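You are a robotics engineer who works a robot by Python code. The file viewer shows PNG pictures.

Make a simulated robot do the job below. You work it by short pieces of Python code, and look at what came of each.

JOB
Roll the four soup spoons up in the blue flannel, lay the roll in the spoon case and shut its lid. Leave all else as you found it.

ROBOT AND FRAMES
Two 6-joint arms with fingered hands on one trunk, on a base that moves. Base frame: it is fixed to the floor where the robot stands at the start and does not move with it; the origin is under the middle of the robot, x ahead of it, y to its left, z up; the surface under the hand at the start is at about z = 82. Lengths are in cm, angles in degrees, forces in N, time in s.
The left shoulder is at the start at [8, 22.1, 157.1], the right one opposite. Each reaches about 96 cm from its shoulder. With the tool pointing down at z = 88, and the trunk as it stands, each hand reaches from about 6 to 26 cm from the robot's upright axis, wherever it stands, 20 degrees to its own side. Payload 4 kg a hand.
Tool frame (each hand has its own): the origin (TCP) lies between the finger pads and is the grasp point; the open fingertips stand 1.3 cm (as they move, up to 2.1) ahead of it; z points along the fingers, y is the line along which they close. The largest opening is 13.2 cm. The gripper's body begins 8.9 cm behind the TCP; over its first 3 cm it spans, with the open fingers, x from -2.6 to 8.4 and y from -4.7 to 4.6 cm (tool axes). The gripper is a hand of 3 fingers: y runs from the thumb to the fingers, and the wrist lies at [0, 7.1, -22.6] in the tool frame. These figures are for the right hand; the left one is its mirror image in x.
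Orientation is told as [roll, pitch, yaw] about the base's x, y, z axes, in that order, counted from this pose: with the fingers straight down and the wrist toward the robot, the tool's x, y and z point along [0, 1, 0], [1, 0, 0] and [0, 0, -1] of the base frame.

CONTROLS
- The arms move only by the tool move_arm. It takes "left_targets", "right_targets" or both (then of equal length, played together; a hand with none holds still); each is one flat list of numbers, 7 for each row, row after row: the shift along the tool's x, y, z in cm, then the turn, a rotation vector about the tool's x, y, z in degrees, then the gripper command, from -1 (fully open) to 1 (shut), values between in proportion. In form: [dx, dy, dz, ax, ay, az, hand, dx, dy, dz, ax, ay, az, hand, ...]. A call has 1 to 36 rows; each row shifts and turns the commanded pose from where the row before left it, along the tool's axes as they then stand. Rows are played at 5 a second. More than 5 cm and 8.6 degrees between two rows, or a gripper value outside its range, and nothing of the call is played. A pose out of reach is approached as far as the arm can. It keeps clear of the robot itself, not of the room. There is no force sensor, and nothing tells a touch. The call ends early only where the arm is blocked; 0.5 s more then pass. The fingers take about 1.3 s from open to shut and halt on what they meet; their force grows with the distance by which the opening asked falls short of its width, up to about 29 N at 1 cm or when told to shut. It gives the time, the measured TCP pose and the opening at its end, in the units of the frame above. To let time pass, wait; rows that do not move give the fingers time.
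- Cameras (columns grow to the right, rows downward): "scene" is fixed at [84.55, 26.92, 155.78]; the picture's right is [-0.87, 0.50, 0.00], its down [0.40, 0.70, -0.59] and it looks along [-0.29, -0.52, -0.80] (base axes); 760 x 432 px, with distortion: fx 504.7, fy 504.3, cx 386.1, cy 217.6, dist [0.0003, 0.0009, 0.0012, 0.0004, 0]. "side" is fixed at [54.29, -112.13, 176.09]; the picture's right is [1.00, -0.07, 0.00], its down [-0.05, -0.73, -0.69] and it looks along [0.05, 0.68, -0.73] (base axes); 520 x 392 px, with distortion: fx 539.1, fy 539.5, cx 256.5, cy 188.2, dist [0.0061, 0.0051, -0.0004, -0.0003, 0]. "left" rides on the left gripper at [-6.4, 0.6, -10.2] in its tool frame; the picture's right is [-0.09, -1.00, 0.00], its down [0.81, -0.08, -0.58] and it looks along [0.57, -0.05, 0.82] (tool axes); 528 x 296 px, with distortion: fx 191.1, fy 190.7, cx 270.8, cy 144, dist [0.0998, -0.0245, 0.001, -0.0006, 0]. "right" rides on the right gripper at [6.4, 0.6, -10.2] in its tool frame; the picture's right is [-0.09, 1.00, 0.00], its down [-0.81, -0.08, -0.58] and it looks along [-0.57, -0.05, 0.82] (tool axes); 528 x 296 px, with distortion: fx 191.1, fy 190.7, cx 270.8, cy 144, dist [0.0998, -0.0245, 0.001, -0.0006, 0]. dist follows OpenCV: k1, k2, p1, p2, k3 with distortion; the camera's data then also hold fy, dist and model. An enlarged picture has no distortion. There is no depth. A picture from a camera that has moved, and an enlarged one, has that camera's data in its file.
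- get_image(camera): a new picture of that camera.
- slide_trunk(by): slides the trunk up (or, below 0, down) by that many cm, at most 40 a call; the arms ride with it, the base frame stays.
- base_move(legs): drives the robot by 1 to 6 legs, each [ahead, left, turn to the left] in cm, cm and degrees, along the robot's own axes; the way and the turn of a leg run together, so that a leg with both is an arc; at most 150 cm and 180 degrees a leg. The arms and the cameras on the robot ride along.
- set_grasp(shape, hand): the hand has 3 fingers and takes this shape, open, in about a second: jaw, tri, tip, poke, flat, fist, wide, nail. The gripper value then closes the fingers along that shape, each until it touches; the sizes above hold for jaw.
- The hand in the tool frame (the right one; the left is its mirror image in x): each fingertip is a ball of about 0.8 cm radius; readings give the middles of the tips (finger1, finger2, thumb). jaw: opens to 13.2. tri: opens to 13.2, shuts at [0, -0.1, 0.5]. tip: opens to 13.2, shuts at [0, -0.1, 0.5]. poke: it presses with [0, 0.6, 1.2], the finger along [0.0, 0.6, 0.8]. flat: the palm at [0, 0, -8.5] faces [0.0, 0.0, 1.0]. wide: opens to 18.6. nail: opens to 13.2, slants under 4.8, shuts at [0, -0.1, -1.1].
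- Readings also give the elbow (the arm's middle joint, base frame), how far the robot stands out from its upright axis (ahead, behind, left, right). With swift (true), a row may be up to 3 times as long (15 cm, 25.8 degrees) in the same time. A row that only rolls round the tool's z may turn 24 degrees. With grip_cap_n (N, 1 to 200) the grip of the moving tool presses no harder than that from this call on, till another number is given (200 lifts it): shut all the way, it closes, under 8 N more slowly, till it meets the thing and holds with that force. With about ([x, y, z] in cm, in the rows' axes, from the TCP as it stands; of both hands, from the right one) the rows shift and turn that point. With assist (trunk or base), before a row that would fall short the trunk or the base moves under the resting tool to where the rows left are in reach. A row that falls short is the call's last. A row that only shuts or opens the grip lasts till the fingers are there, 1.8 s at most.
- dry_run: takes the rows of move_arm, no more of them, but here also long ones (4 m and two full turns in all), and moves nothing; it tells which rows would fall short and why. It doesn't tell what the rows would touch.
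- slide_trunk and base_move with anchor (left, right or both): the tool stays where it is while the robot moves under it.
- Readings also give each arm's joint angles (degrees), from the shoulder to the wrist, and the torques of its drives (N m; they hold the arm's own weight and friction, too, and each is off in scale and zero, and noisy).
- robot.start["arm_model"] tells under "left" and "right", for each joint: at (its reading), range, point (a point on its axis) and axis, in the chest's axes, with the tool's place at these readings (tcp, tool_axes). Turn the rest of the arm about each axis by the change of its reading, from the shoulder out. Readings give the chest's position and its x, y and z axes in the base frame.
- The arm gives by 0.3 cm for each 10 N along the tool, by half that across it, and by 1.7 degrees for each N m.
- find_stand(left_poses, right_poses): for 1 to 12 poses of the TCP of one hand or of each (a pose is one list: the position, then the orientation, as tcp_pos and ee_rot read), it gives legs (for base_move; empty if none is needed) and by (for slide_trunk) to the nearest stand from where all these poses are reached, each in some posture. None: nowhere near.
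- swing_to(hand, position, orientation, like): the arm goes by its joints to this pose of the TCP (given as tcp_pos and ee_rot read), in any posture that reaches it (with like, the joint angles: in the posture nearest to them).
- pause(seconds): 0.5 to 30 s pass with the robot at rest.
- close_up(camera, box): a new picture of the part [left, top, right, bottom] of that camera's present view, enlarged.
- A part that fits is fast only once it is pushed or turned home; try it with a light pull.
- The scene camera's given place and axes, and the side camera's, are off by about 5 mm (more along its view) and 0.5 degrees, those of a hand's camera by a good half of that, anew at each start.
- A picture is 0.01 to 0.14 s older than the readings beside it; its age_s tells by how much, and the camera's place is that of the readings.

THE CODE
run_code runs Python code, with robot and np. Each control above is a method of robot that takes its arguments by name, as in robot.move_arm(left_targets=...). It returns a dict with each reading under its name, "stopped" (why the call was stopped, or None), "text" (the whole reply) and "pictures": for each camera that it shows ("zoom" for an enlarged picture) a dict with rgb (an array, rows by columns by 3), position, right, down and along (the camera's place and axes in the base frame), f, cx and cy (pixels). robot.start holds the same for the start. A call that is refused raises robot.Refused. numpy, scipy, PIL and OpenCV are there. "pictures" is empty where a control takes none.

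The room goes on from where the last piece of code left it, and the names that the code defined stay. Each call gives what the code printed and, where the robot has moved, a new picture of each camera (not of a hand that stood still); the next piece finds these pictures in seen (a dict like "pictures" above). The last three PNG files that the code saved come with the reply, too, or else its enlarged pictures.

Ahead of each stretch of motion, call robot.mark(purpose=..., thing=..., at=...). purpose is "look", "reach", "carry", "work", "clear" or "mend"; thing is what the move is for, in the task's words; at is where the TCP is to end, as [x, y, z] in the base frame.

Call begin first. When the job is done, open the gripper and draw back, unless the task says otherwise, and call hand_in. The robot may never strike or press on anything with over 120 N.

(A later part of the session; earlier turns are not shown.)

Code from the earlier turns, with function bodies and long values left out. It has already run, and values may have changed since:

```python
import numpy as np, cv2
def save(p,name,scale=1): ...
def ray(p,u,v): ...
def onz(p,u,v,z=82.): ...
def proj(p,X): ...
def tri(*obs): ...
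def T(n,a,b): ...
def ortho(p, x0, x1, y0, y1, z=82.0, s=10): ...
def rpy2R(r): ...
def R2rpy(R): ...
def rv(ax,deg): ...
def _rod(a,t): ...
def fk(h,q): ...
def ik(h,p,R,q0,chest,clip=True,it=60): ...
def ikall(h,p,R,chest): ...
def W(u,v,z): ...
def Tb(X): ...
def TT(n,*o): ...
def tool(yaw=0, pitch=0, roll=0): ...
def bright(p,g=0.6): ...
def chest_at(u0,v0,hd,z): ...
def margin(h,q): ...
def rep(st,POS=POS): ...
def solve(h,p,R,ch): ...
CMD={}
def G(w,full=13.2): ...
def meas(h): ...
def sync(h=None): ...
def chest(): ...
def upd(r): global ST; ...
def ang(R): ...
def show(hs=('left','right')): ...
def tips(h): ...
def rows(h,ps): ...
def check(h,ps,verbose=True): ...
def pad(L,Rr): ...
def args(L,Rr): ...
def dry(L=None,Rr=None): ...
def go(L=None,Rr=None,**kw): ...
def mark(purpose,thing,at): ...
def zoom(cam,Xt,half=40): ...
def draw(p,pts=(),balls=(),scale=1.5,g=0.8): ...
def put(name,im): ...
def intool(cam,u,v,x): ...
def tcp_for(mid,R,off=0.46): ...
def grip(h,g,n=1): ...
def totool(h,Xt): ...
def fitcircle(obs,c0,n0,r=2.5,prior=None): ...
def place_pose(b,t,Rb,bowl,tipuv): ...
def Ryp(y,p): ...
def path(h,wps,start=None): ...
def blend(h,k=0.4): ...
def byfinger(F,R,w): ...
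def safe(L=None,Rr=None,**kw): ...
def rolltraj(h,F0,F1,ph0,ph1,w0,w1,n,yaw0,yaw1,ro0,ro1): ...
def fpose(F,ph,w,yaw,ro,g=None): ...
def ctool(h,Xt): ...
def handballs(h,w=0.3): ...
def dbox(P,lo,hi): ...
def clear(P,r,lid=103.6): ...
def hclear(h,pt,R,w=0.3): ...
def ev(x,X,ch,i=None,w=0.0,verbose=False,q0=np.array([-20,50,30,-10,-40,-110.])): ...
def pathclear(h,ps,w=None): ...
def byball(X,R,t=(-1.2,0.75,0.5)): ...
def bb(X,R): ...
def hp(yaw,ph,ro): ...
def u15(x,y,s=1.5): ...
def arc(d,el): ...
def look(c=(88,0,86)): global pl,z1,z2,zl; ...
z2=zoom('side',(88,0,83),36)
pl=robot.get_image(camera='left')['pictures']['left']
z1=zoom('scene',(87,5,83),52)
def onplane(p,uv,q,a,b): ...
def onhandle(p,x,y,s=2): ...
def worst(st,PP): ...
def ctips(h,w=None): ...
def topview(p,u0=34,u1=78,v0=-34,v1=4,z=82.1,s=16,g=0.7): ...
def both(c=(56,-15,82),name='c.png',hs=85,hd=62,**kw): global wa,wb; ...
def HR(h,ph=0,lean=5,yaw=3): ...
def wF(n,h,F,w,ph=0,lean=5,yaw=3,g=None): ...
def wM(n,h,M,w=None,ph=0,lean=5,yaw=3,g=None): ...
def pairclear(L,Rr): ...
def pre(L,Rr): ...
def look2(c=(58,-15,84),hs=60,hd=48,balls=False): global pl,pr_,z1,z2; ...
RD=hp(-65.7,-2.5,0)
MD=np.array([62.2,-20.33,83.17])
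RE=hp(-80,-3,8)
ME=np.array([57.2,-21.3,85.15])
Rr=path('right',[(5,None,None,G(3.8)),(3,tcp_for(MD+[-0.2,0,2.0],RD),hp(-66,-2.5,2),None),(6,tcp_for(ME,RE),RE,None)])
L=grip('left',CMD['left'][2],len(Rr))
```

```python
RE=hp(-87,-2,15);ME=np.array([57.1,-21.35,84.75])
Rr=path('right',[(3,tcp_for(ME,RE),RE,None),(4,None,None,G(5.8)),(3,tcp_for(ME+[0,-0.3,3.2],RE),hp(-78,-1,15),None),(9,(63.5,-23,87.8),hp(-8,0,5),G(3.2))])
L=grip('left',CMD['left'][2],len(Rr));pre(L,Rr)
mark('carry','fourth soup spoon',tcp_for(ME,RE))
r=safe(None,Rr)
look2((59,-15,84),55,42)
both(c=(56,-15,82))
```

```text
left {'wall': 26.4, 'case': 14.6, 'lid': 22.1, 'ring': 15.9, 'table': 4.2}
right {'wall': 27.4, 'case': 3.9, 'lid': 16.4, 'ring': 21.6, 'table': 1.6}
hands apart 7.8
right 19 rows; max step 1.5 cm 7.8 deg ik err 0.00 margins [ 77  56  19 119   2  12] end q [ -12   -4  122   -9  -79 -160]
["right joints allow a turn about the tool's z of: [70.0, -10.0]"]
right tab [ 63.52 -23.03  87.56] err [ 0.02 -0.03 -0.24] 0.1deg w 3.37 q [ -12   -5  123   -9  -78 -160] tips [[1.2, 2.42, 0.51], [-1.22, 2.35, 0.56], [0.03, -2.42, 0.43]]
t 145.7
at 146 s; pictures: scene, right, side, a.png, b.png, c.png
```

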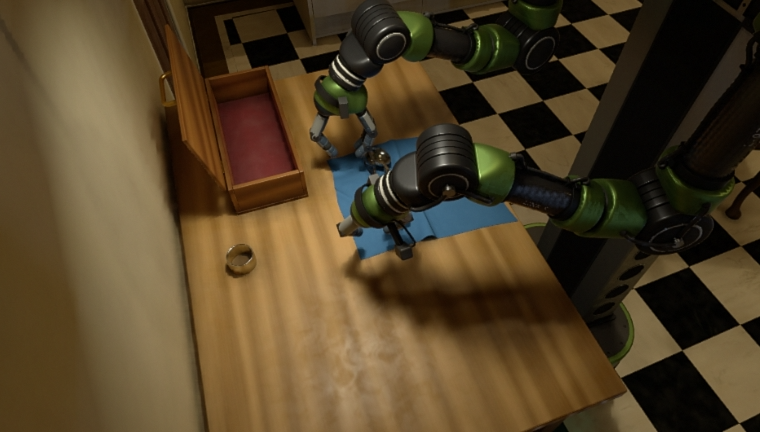

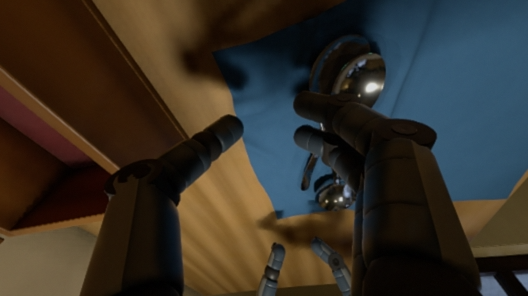

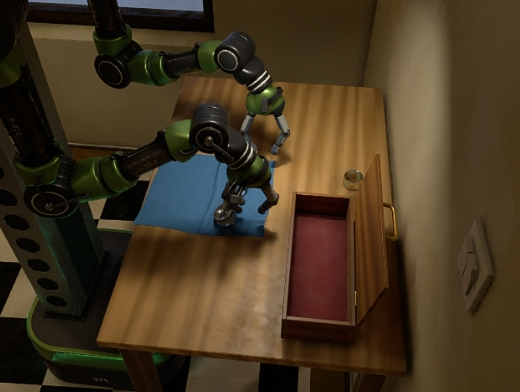

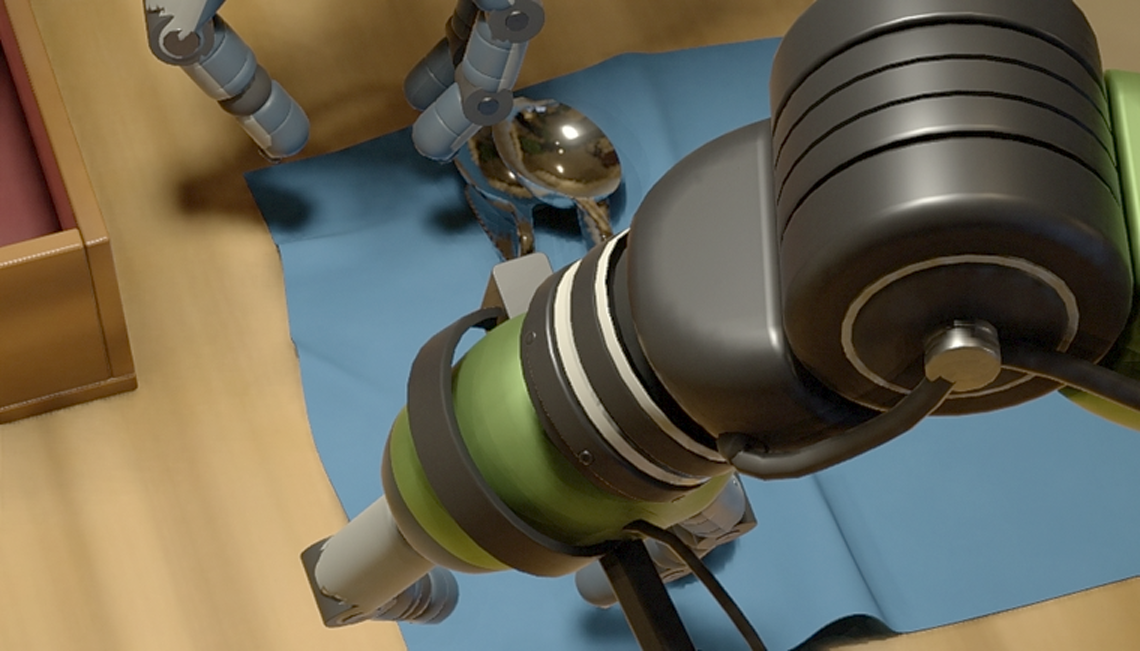

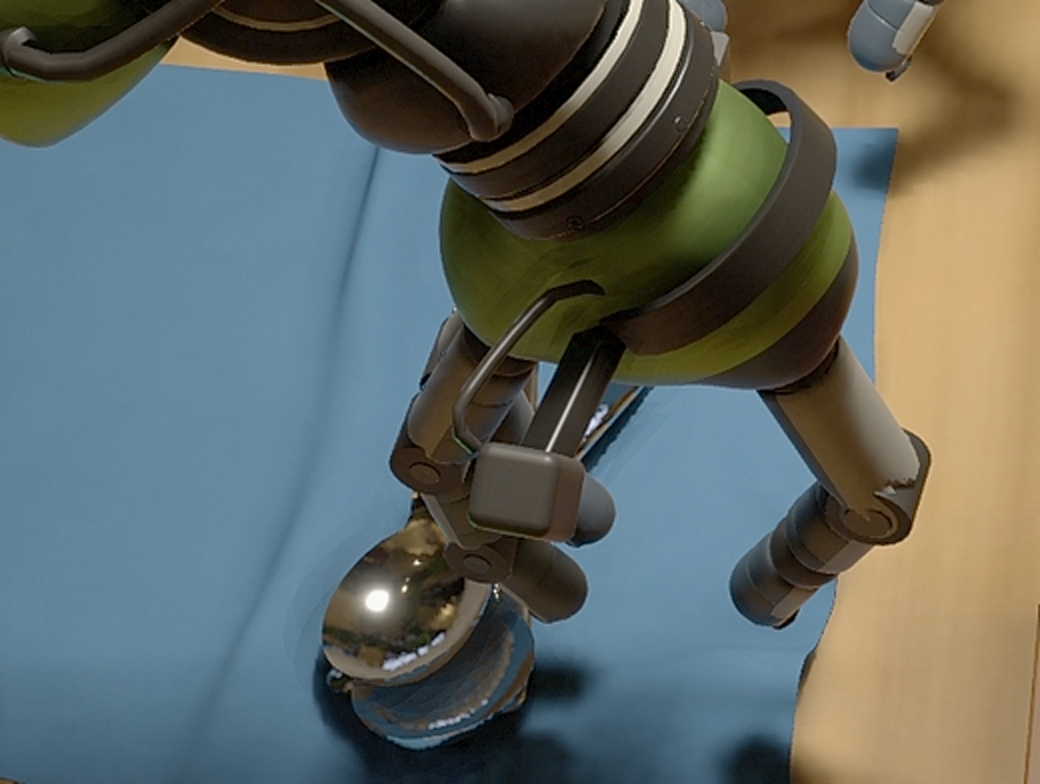

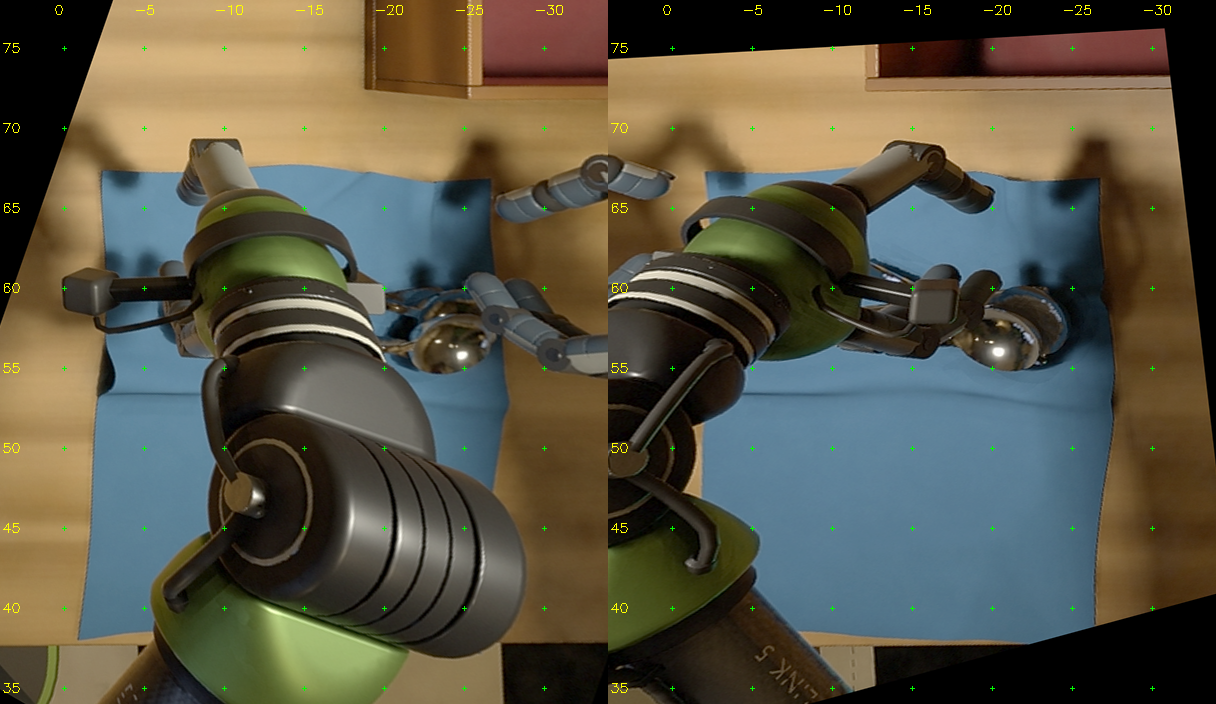

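```python
zb=zoom('side',(57.5,-22,83.5),22);za=robot.close_up(camera='right',box=[270,10,430,230])['pictures']['zoom'];zs=zoom('scene',(57.5,-22,83.5),30)
put('a.png',draw(zs,g=0.6));put('b.png',draw(zb,scale=2,g=0.6));
zc=robot.close_up(camera='left',box=[60,20,300,180])['pictures']['zoom']
put('c.png',np.vstack([draw(za,scale=2,g=0.5),draw(zc,scale=2,g=0.5)]))
for z in (82.5,83,83.5): print(Tb(onz(z2,*u15(430,748,2),z)))
```

```text
[ 58.17 -25.23  82.5 ]
[ 58.25 -25.63  83.  ]
[ 58.34 -26.03  83.5 ]
at 146 s; pictures: a.png, b.png, c.png
```

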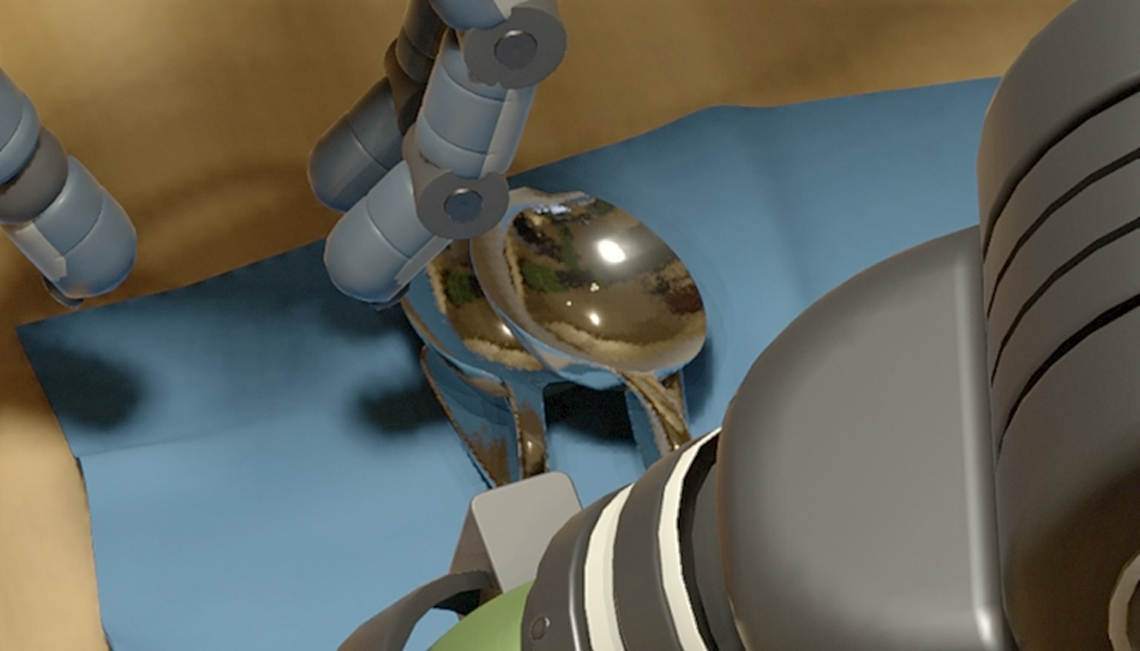

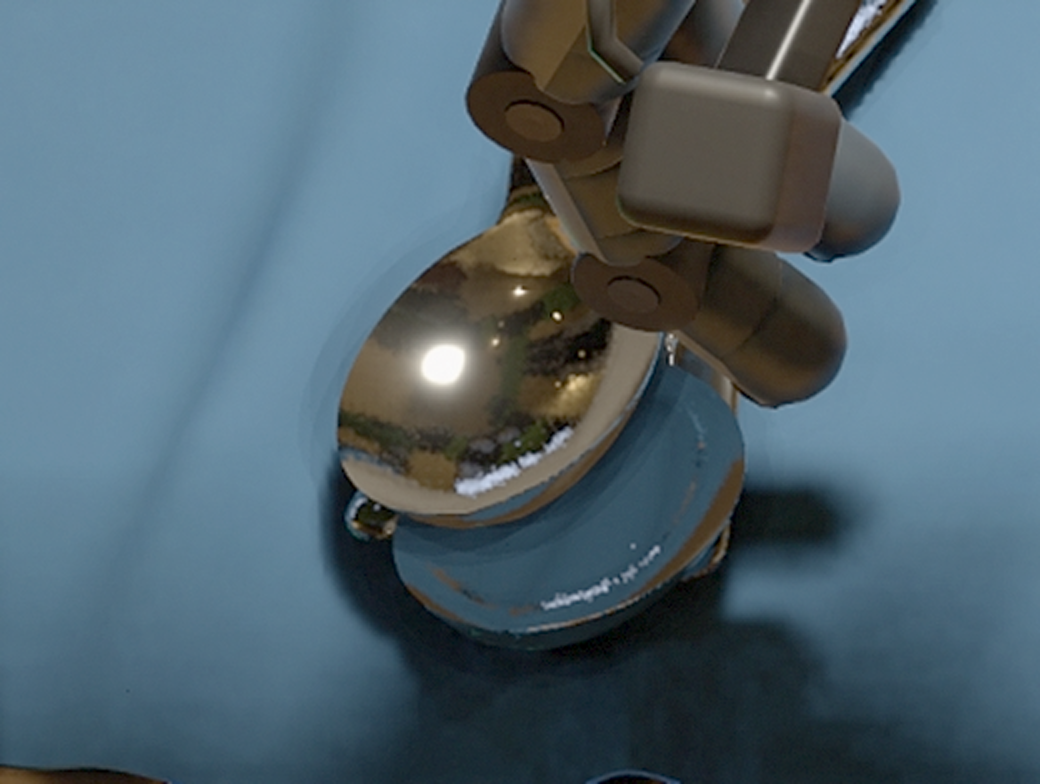

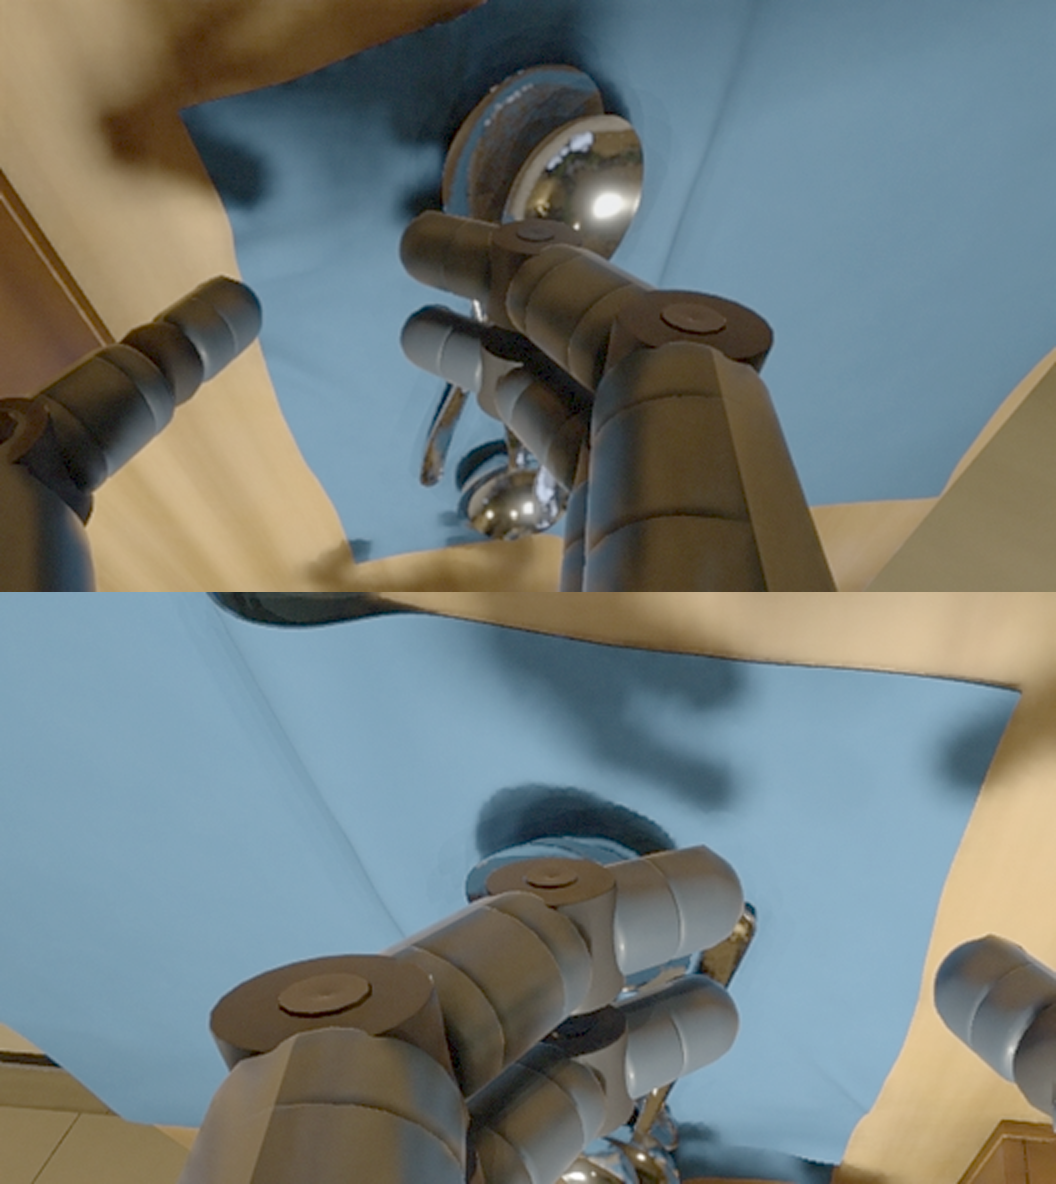

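```python
for z in (83.3,83.7,84.1): print(z,'B',Tb(onz(zb,*u15(570,490,2),z)),'Btip',Tb(onz(zb,*u15(545,635,2),z)),'Bjun',Tb(onz(zs,*u15(520,378),z)))
TT('D centre',(zs,*u15(588,283)),(zb,*u15(505,365,2)))
TT('D jun',(zs,*u15(640,375)),(zb,*u15(525,215,2)))
print('edge',[np.round(Tb(onz(z2,*u15(*q,2),82.15)),1) for q in [(896,130),(876,250),(872,370),(832,600),(800,690),(792,780)]])
print('edge',[np.round(Tb(onz(z1,*u15(*q),82.15)),1) for q in [(245,175),(275,240),(290,330),(310,430),(345,515),(405,650),(400,130),(530,88),(630,54),(780,37)]])
```

```text
83.3 B [ 58.23 -23.29  83.3 ] Btip [ 58.29 -25.66  83.3 ] Bjun [ 58.77 -21.31  83.3 ]
83.7 B [ 58.3  -23.63  83.7 ] Btip [ 58.35 -25.98  83.7 ] Bjun [ 58.88 -20.96  83.7 ]
84.1 B [ 58.37 -23.96  84.1 ] Btip [ 58.42 -26.31  84.1 ] Bjun [ 58.98 -20.61  84.1 ]
D centre base [ 52.16 -32.33  84.33] table [ 57.22 -22.19  84.33] [0.05, 0.05]
D jun base [ 52.48 -29.87  84.4 ] table [ 57.08 -19.71  84.4 ] [0.05, 0.05]
edge [array([67.3, -2.2, 82.2]), array([67.2, -6.8, 82.2]), array([ 67.5, -11.2,  82.2]), array([ 67.3, -19.1,  82.2]), array([ 66.8, -22.1,  82.2]), array([ 66.9, -24.9,  82.2])]
edge [array([ 66.8, -26.5,  82.2]), array([ 66.6, -23.3,  82.2]), array([ 67.2, -19.4,  82.2]), array([ 67.7, -15.3,  82.2]), array([ 67.6, -11.7,  82.2]), array([67.3, -6.3, 82.2]), array([ 61.3, -26.8,  82.2]), array([ 56.5, -27.2,  82.2]), array([ 52.6, -27.6,  82.2]), array([ 47.4, -26.7,  82.2])]
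at 146 s; pictures: none, as the robot has not moved
```

```python
def bythumb(X,R,w): return np.array(X,float)-Tb(R@np.array([0,-w/2-0.88,0.4]))
def wT(n,X,R,w,g=None): return (n,bythumb(X,R,w),R,G(w) if g is None else g)
Rq=hp(-6,-8,0);RL=hp(2,-2,0);RR=hp(-3,-2,0)
Rr=path('right',[wT(4,(59.5,-28.0,86.6),Rq,3.2),wT(3,(57.8,-27.8,83.7),Rq,3.2),wT(1,(57.8,-27.2,83.45),Rq,3.2),wT(4,(58.15,-25.0,83.45),Rq,3.2),wT(3,(59.2,-26.6,86.6),Rq,3.0),wT(4,(66.0,-23.6,86.6),RR,2.2),wT(2,(66.5,-23.0,84.6),RR,2.2)])
L=path('left',[(13,None,None,None),wT(8,(67.0,-6.0,84.6),RL,2.2)])
pre(L,Rr)
mark('mend','four soup spoons',bythumb((58.15,-25.0,83.45),Rq,3.2))
r=safe(L,Rr)
look2((61,-15,84),55,42,balls=True)
```

```text
left {'wall': 25.8, 'case': 11.7, 'lid': 19.2, 'ring': 13.7, 'table': 1.8}
right {'wall': 26.3, 'case': 1.9, 'lid': 15.2, 'ring': 19.5, 'table': 0.6}
hands apart 3.9
left 21 rows; max step 0.6 cm 2.8 deg ik err 0.00 margins [ 78  63  29 145  35  20] end q [ -29    5  108  -19  -80 -151]
right 21 rows; max step 2.5 cm 2.4 deg ik err 0.02 margins [ 94  53  19 154  27   3] end q [ -13   -2  116  -10  -77 -165]
["left joints allow a turn about the tool's z of: [20.0, -60.0]", "right joints allow a turn about the tool's z of: [70.0, 0.0]"]
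left tab [65.06 -6.31 84.85] err [ 0.02 -0.24 -0.22] 0.3deg w 2.24 q [ -30    4  109  -20  -80 -150] tips [[-1.23, 1.92, 0.48], [1.18, 1.87, 0.49], [0.02, -2.04, 0.44]]
right tab [ 64.52 -22.99  84.95] err [-0.02 -0.1  -0.12] 0.4deg w 2.2 q [ -14   -2  116  -10  -77 -164] tips [[1.2, 1.91, 0.58], [-1.17, 1.87, 0.52], [0.06, -2.1, 0.47]]
t 150.5
at 150 s; pictures: scene, right, left, side, a.png, b.png, c.png
```

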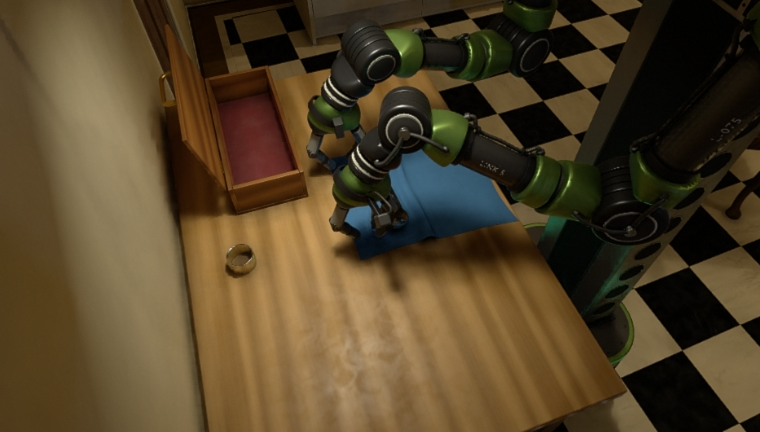

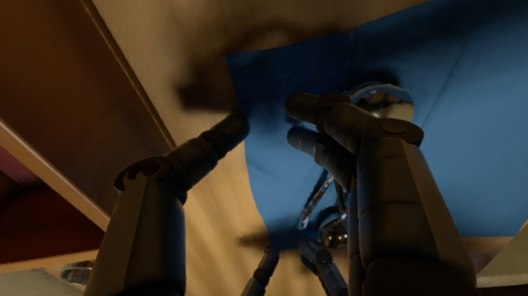

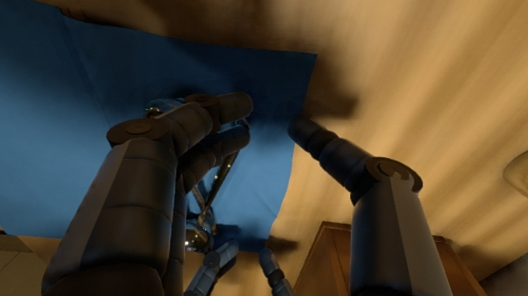

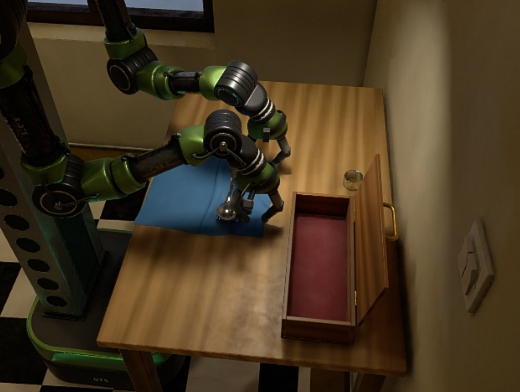

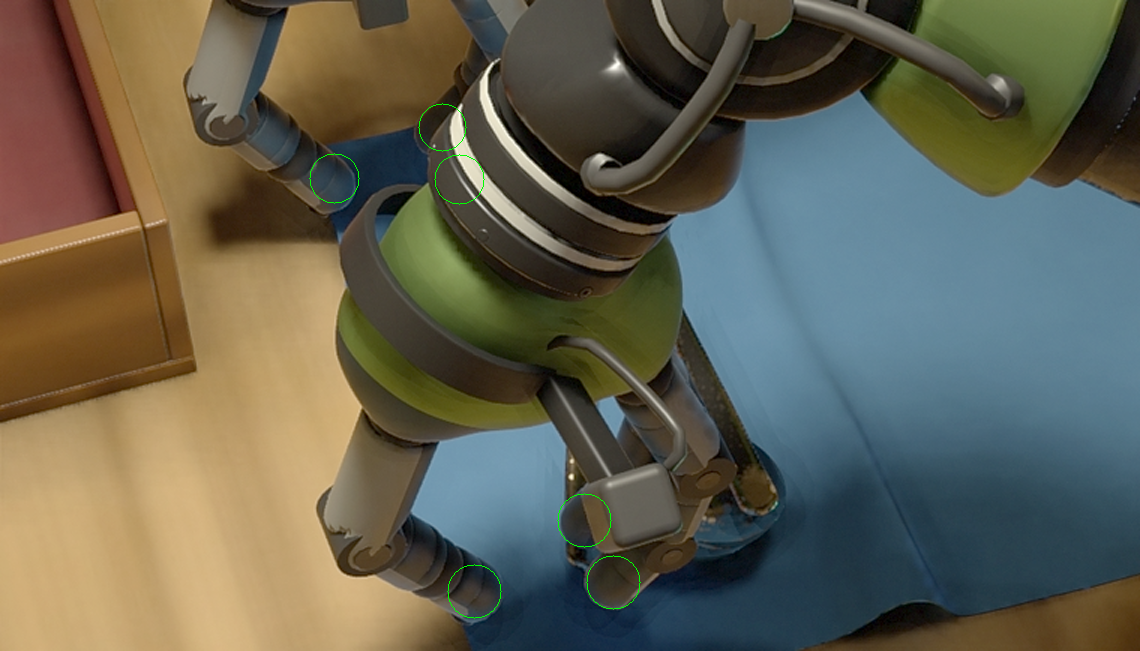

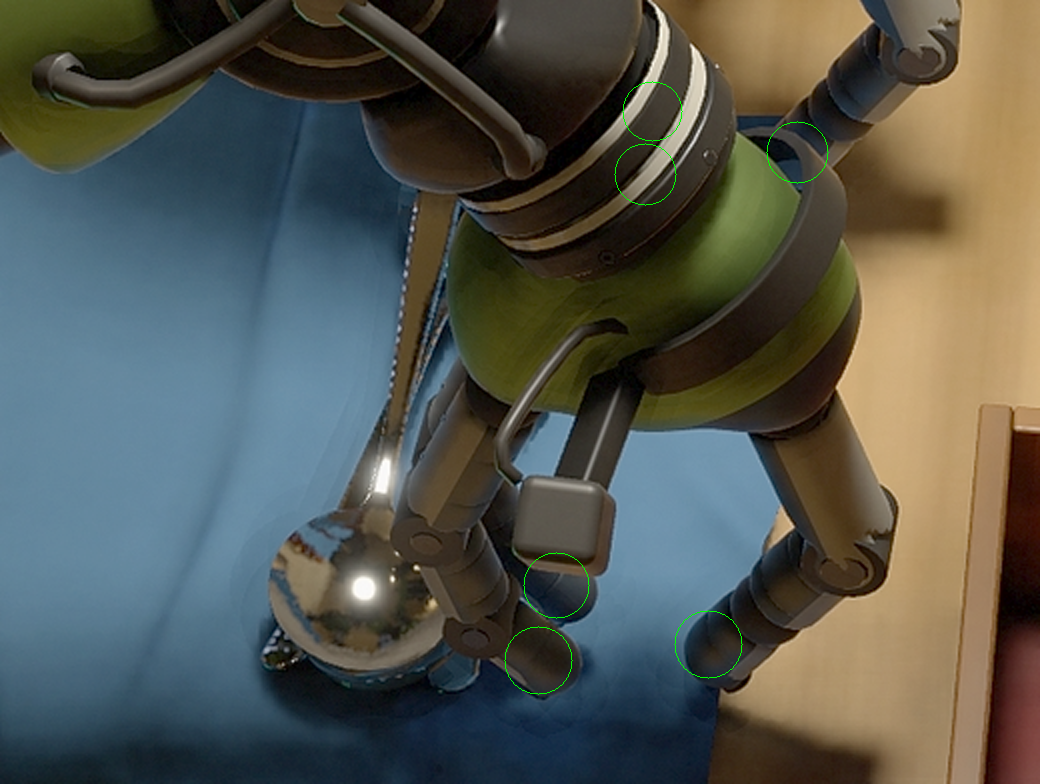

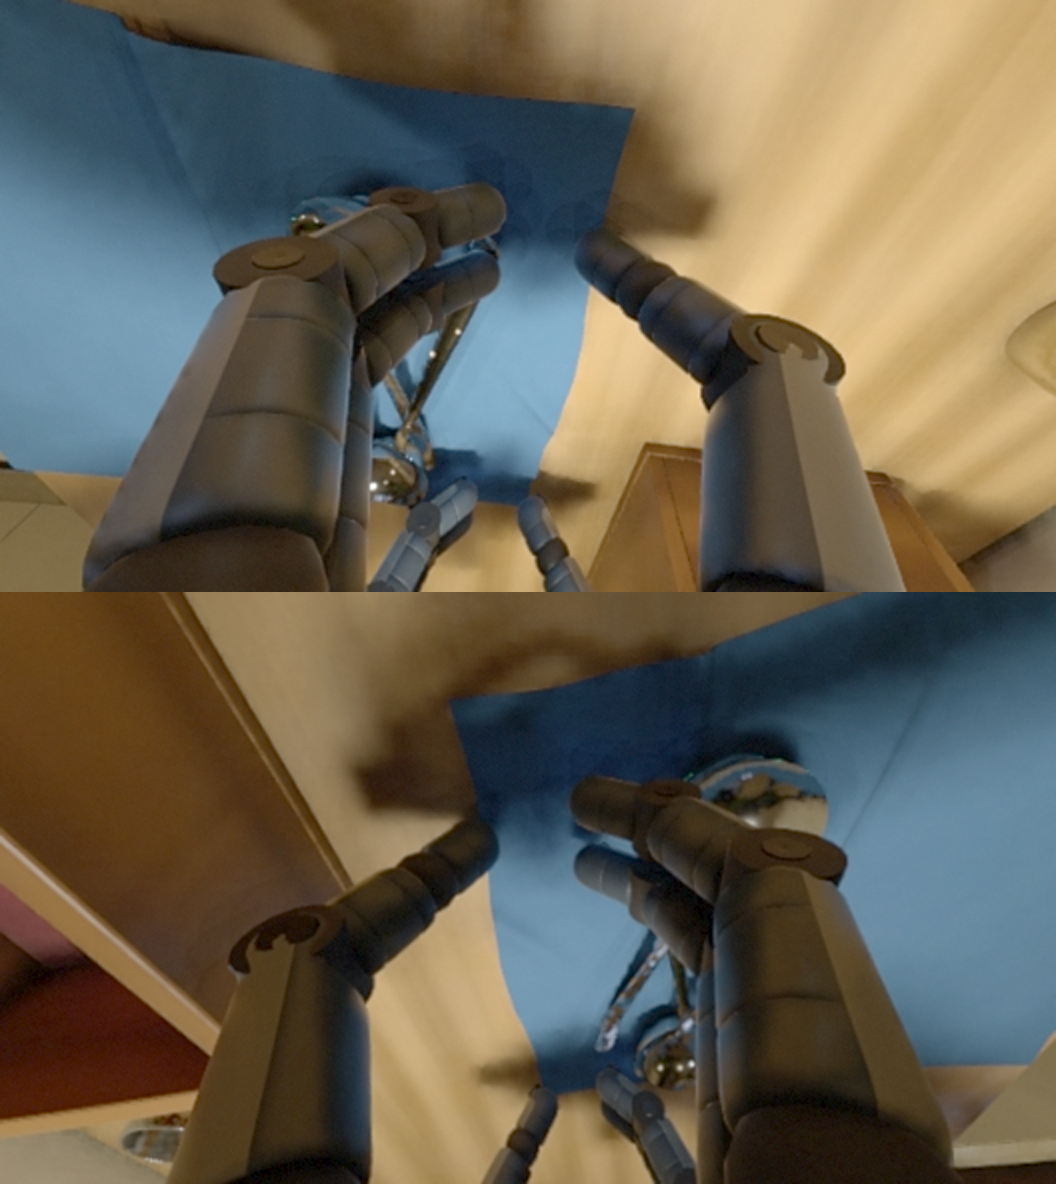

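```python
print(Tb(onz(z2,*u15(362,585,2),84.2)))
def wFR(n,F,R,w,g=None): return (n,byfinger(F,R,w),R,G(w) if g is None else g)
RL=hp(2,-2,0);RR=hp(-2,-2,0)
FL=np.array([63.2,-6.1,82.78]);FR=np.array([62.75,-24.0,82.78])
L=path('left',[wFR(2,FL+[0,0,0.9],RL,2.15),wFR(2,FL,RL,2.15),(1,None,None,None),wFR(5,FL,RL,0.0),wFR(1,FL+[0,0,0.1],RL,-0.6,1.0)])
Rr=path('right',[wFR(2,FR+[0,0,0.9],RR,2.15),wFR(2,FR,RR,2.15),(1,None,None,None),wFR(5,FR,RR,0.0),wFR(1,FR+[0,0,0.1],RR,-0.6,1.0)])
pre(L,Rr)
mark('reach','blue flannel',Tb(L[-1][0]))
r=safe(L,Rr,grip_cap_n=20)
def lookh(c=(61,-15,84),hs=55,hd=42,box=[150,40,390,240]):
    global z1,z2,pl,pr_
    z1=zoom('scene',c,hs);z2=zoom('side',c,hd)
    pl=robot.close_up(camera='left',box=box)['pictures']['zoom'];pr_=robot.close_up(camera='right',box=box)['pictures']['zoom']
    put('a.png',draw(z1,g=0.6));put('b.png',draw(z2,scale=2,g=0.6));put('c.png',np.vstack([draw(pl,scale=2,g=0.5),draw(pr_,scale=2,g=0.5)]))
lookh()
```

```text
[ 57.97 -21.78  84.2 ]
left {'wall': 25.7, 'case': 10.8, 'lid': 19.2, 'ring': 13.3, 'table': -0.1}
right {'wall': 26.2, 'case': 1.8, 'lid': 15.1, 'ring': 19.8, 'table': -0.1}
hands apart 4.6
left 11 rows; max step 0.6 cm 0.0 deg ik err 0.01 margins [ 77  68  39 144  36  22] end q [ -30    2  108  -20  -78 -149]
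right 11 rows; max step 0.8 cm 0.5 deg ik err 0.01 margins [ 95  61  31 155  39   5] end q [ -12   -5  116   -9  -74 -167]
["left joints allow a turn about the tool's z of: [20.0, -70.0]", "right joints allow a turn about the tool's z of: [80.0, 0.0]"]
left tab [63.56 -6.35 83.37] err [-0.15 -0.26  0.01] 0.2deg w 0.3 q [ -31    2  108  -20  -78 -148] tips [[-1.26, 0.43, 0.31], [1.19, 0.56, 0.27], [0.02, -0.44, 0.11]]
right tab [ 63.31 -24.08  83.25] err [ 0.04 -0.06 -0.11] 0.3deg w 0.58 q [ -12   -5  116   -9  -74 -166] tips [[1.18, 0.68, 0.31], [-1.15, 0.41, 0.16], [-0.05, -0.38, -0.03]]
t 153.9
at 154 s; pictures: scene, right, left, side, a.png, b.png, c.png
```

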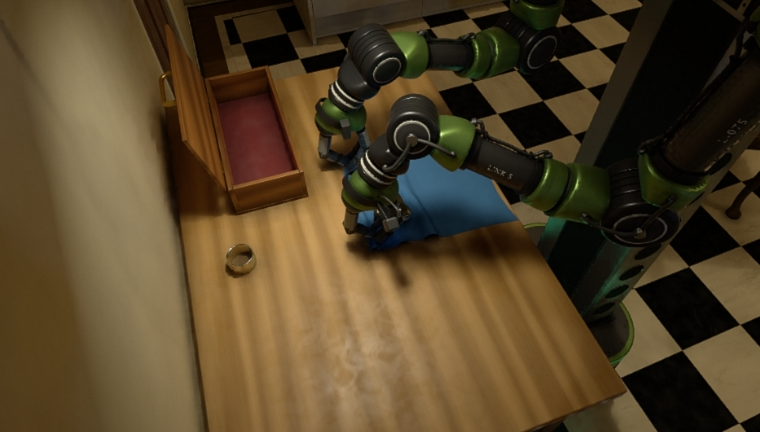

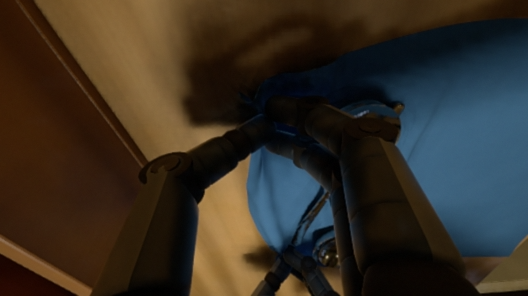

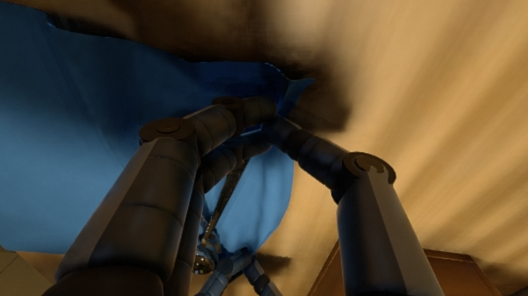

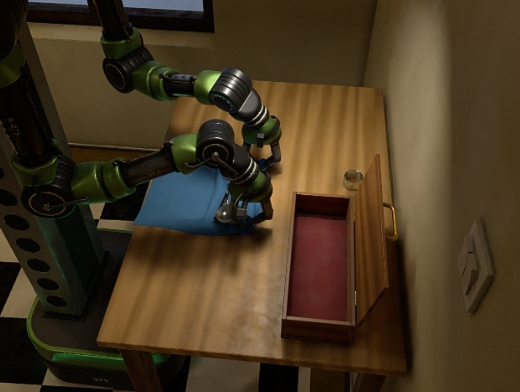

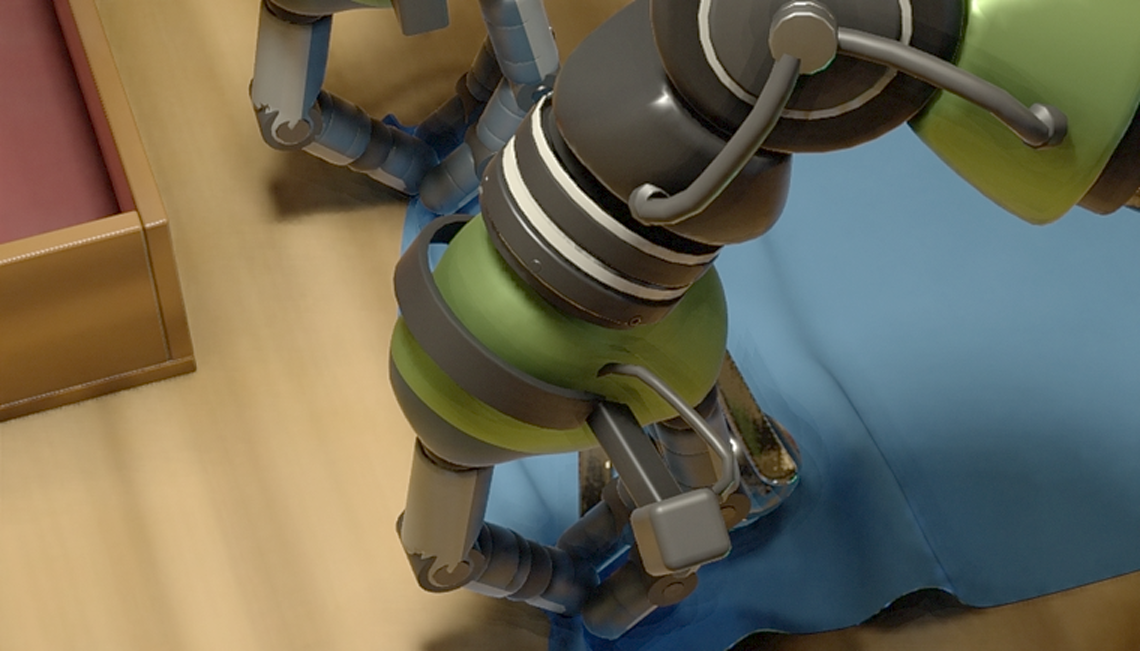

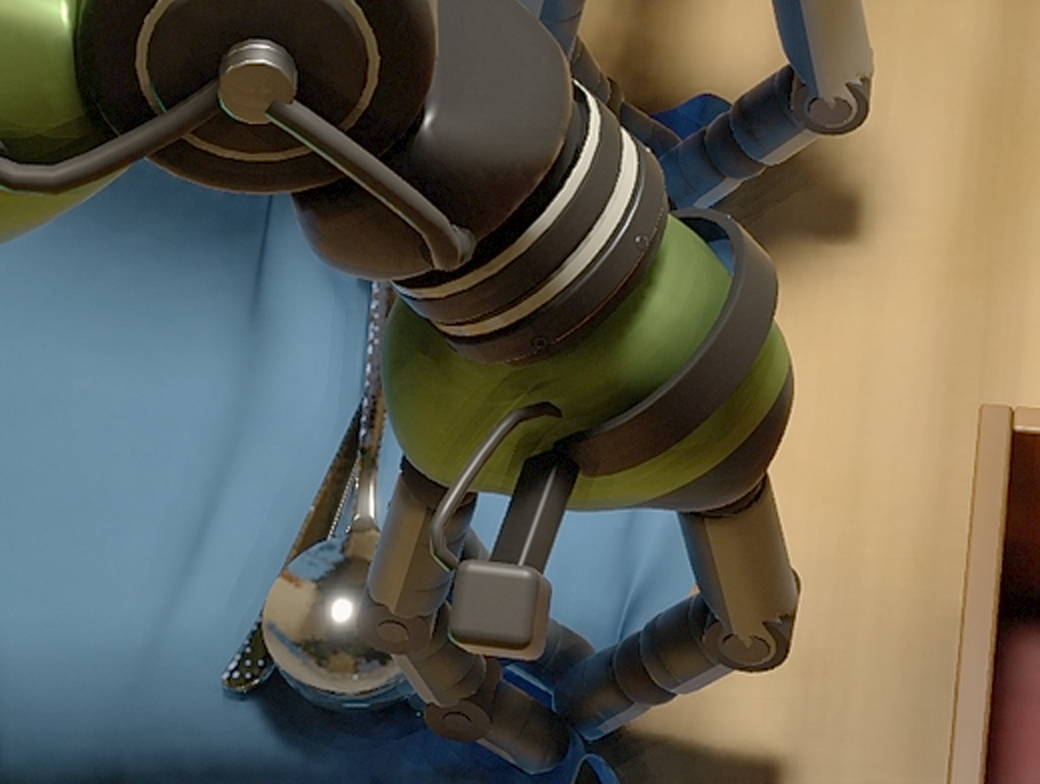

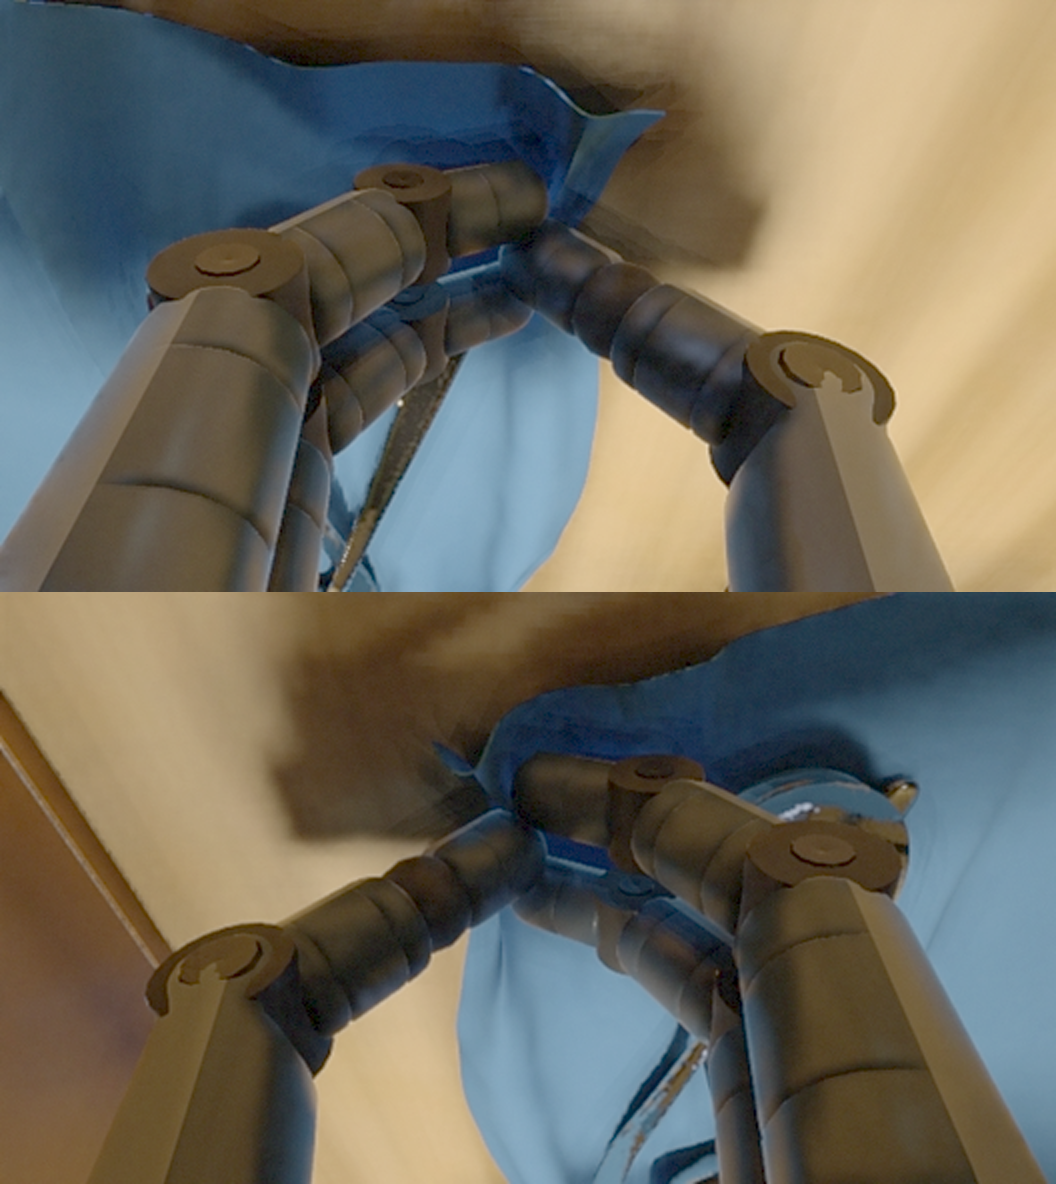

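```python
def wP(n,X,R,g=None): return (n,tcp_for(X,R,0.5),R,g)
L=path('left',[wP(3,(63.0,-6.1,84.7),hp(2,5,-1)),wP(4,(60.8,-6.0,86.3),hp(3,17,-3))])
Rr=path('right',[wP(3,(62.5,-24.0,84.7),hp(-2,4,1)),wP(4,(60.8,-24.1,86.2),hp(-3,17,3))])
pre(L,Rr)
mark('work','blue flannel',Tb(L[-1][0]))
r=safe(L,Rr)
lookh()
```

```text
left {'wall': 27.7, 'case': 12.3, 'lid': 21.0, 'ring': 15.7, 'table': 0.5}
right {'wall': 28.1, 'case': 4.1, 'lid': 17.4, 'ring': 21.7, 'table': 0.5}
hands apart 5.3
left 7 rows; max step 0.9 cm 3.1 deg ik err 0.00 margins [ 68  55  26 127  39  24] end q [ -39  -11  121  -37  -66 -135]
right 7 rows; max step 0.8 cm 3.3 deg ik err 0.02 margins [ 92  46  18 147  43   6] end q [ -15  -20  129  -17  -54 -158]
["left joints allow a turn about the tool's z of: [20.0, -70.0]", "right joints allow a turn about the tool's z of: [90.0, -10.0]"]
left tab [60.36 -6.1  86.73] err [-0.29 -0.12 -0.05] 0.2deg w 0.0 q [ -40  -11  122  -37  -67 -134] tips [[-1.18, 0.31, 0.27], [1.23, 0.3, 0.33], [-0.04, -0.1, 0.14]]
right tab [ 60.56 -24.27  86.42] err [-0.09 -0.16 -0.26] 0.4deg w 0.32 q [ -16  -21  129  -17  -54 -157] tips [[1.19, 0.78, 0.44], [-1.22, 0.3, 0.22], [-0.03, -0.2, -0.05]]
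t 156.1
at 156 s; pictures: scene, right, left, side, a.png, b.png, c.png
```

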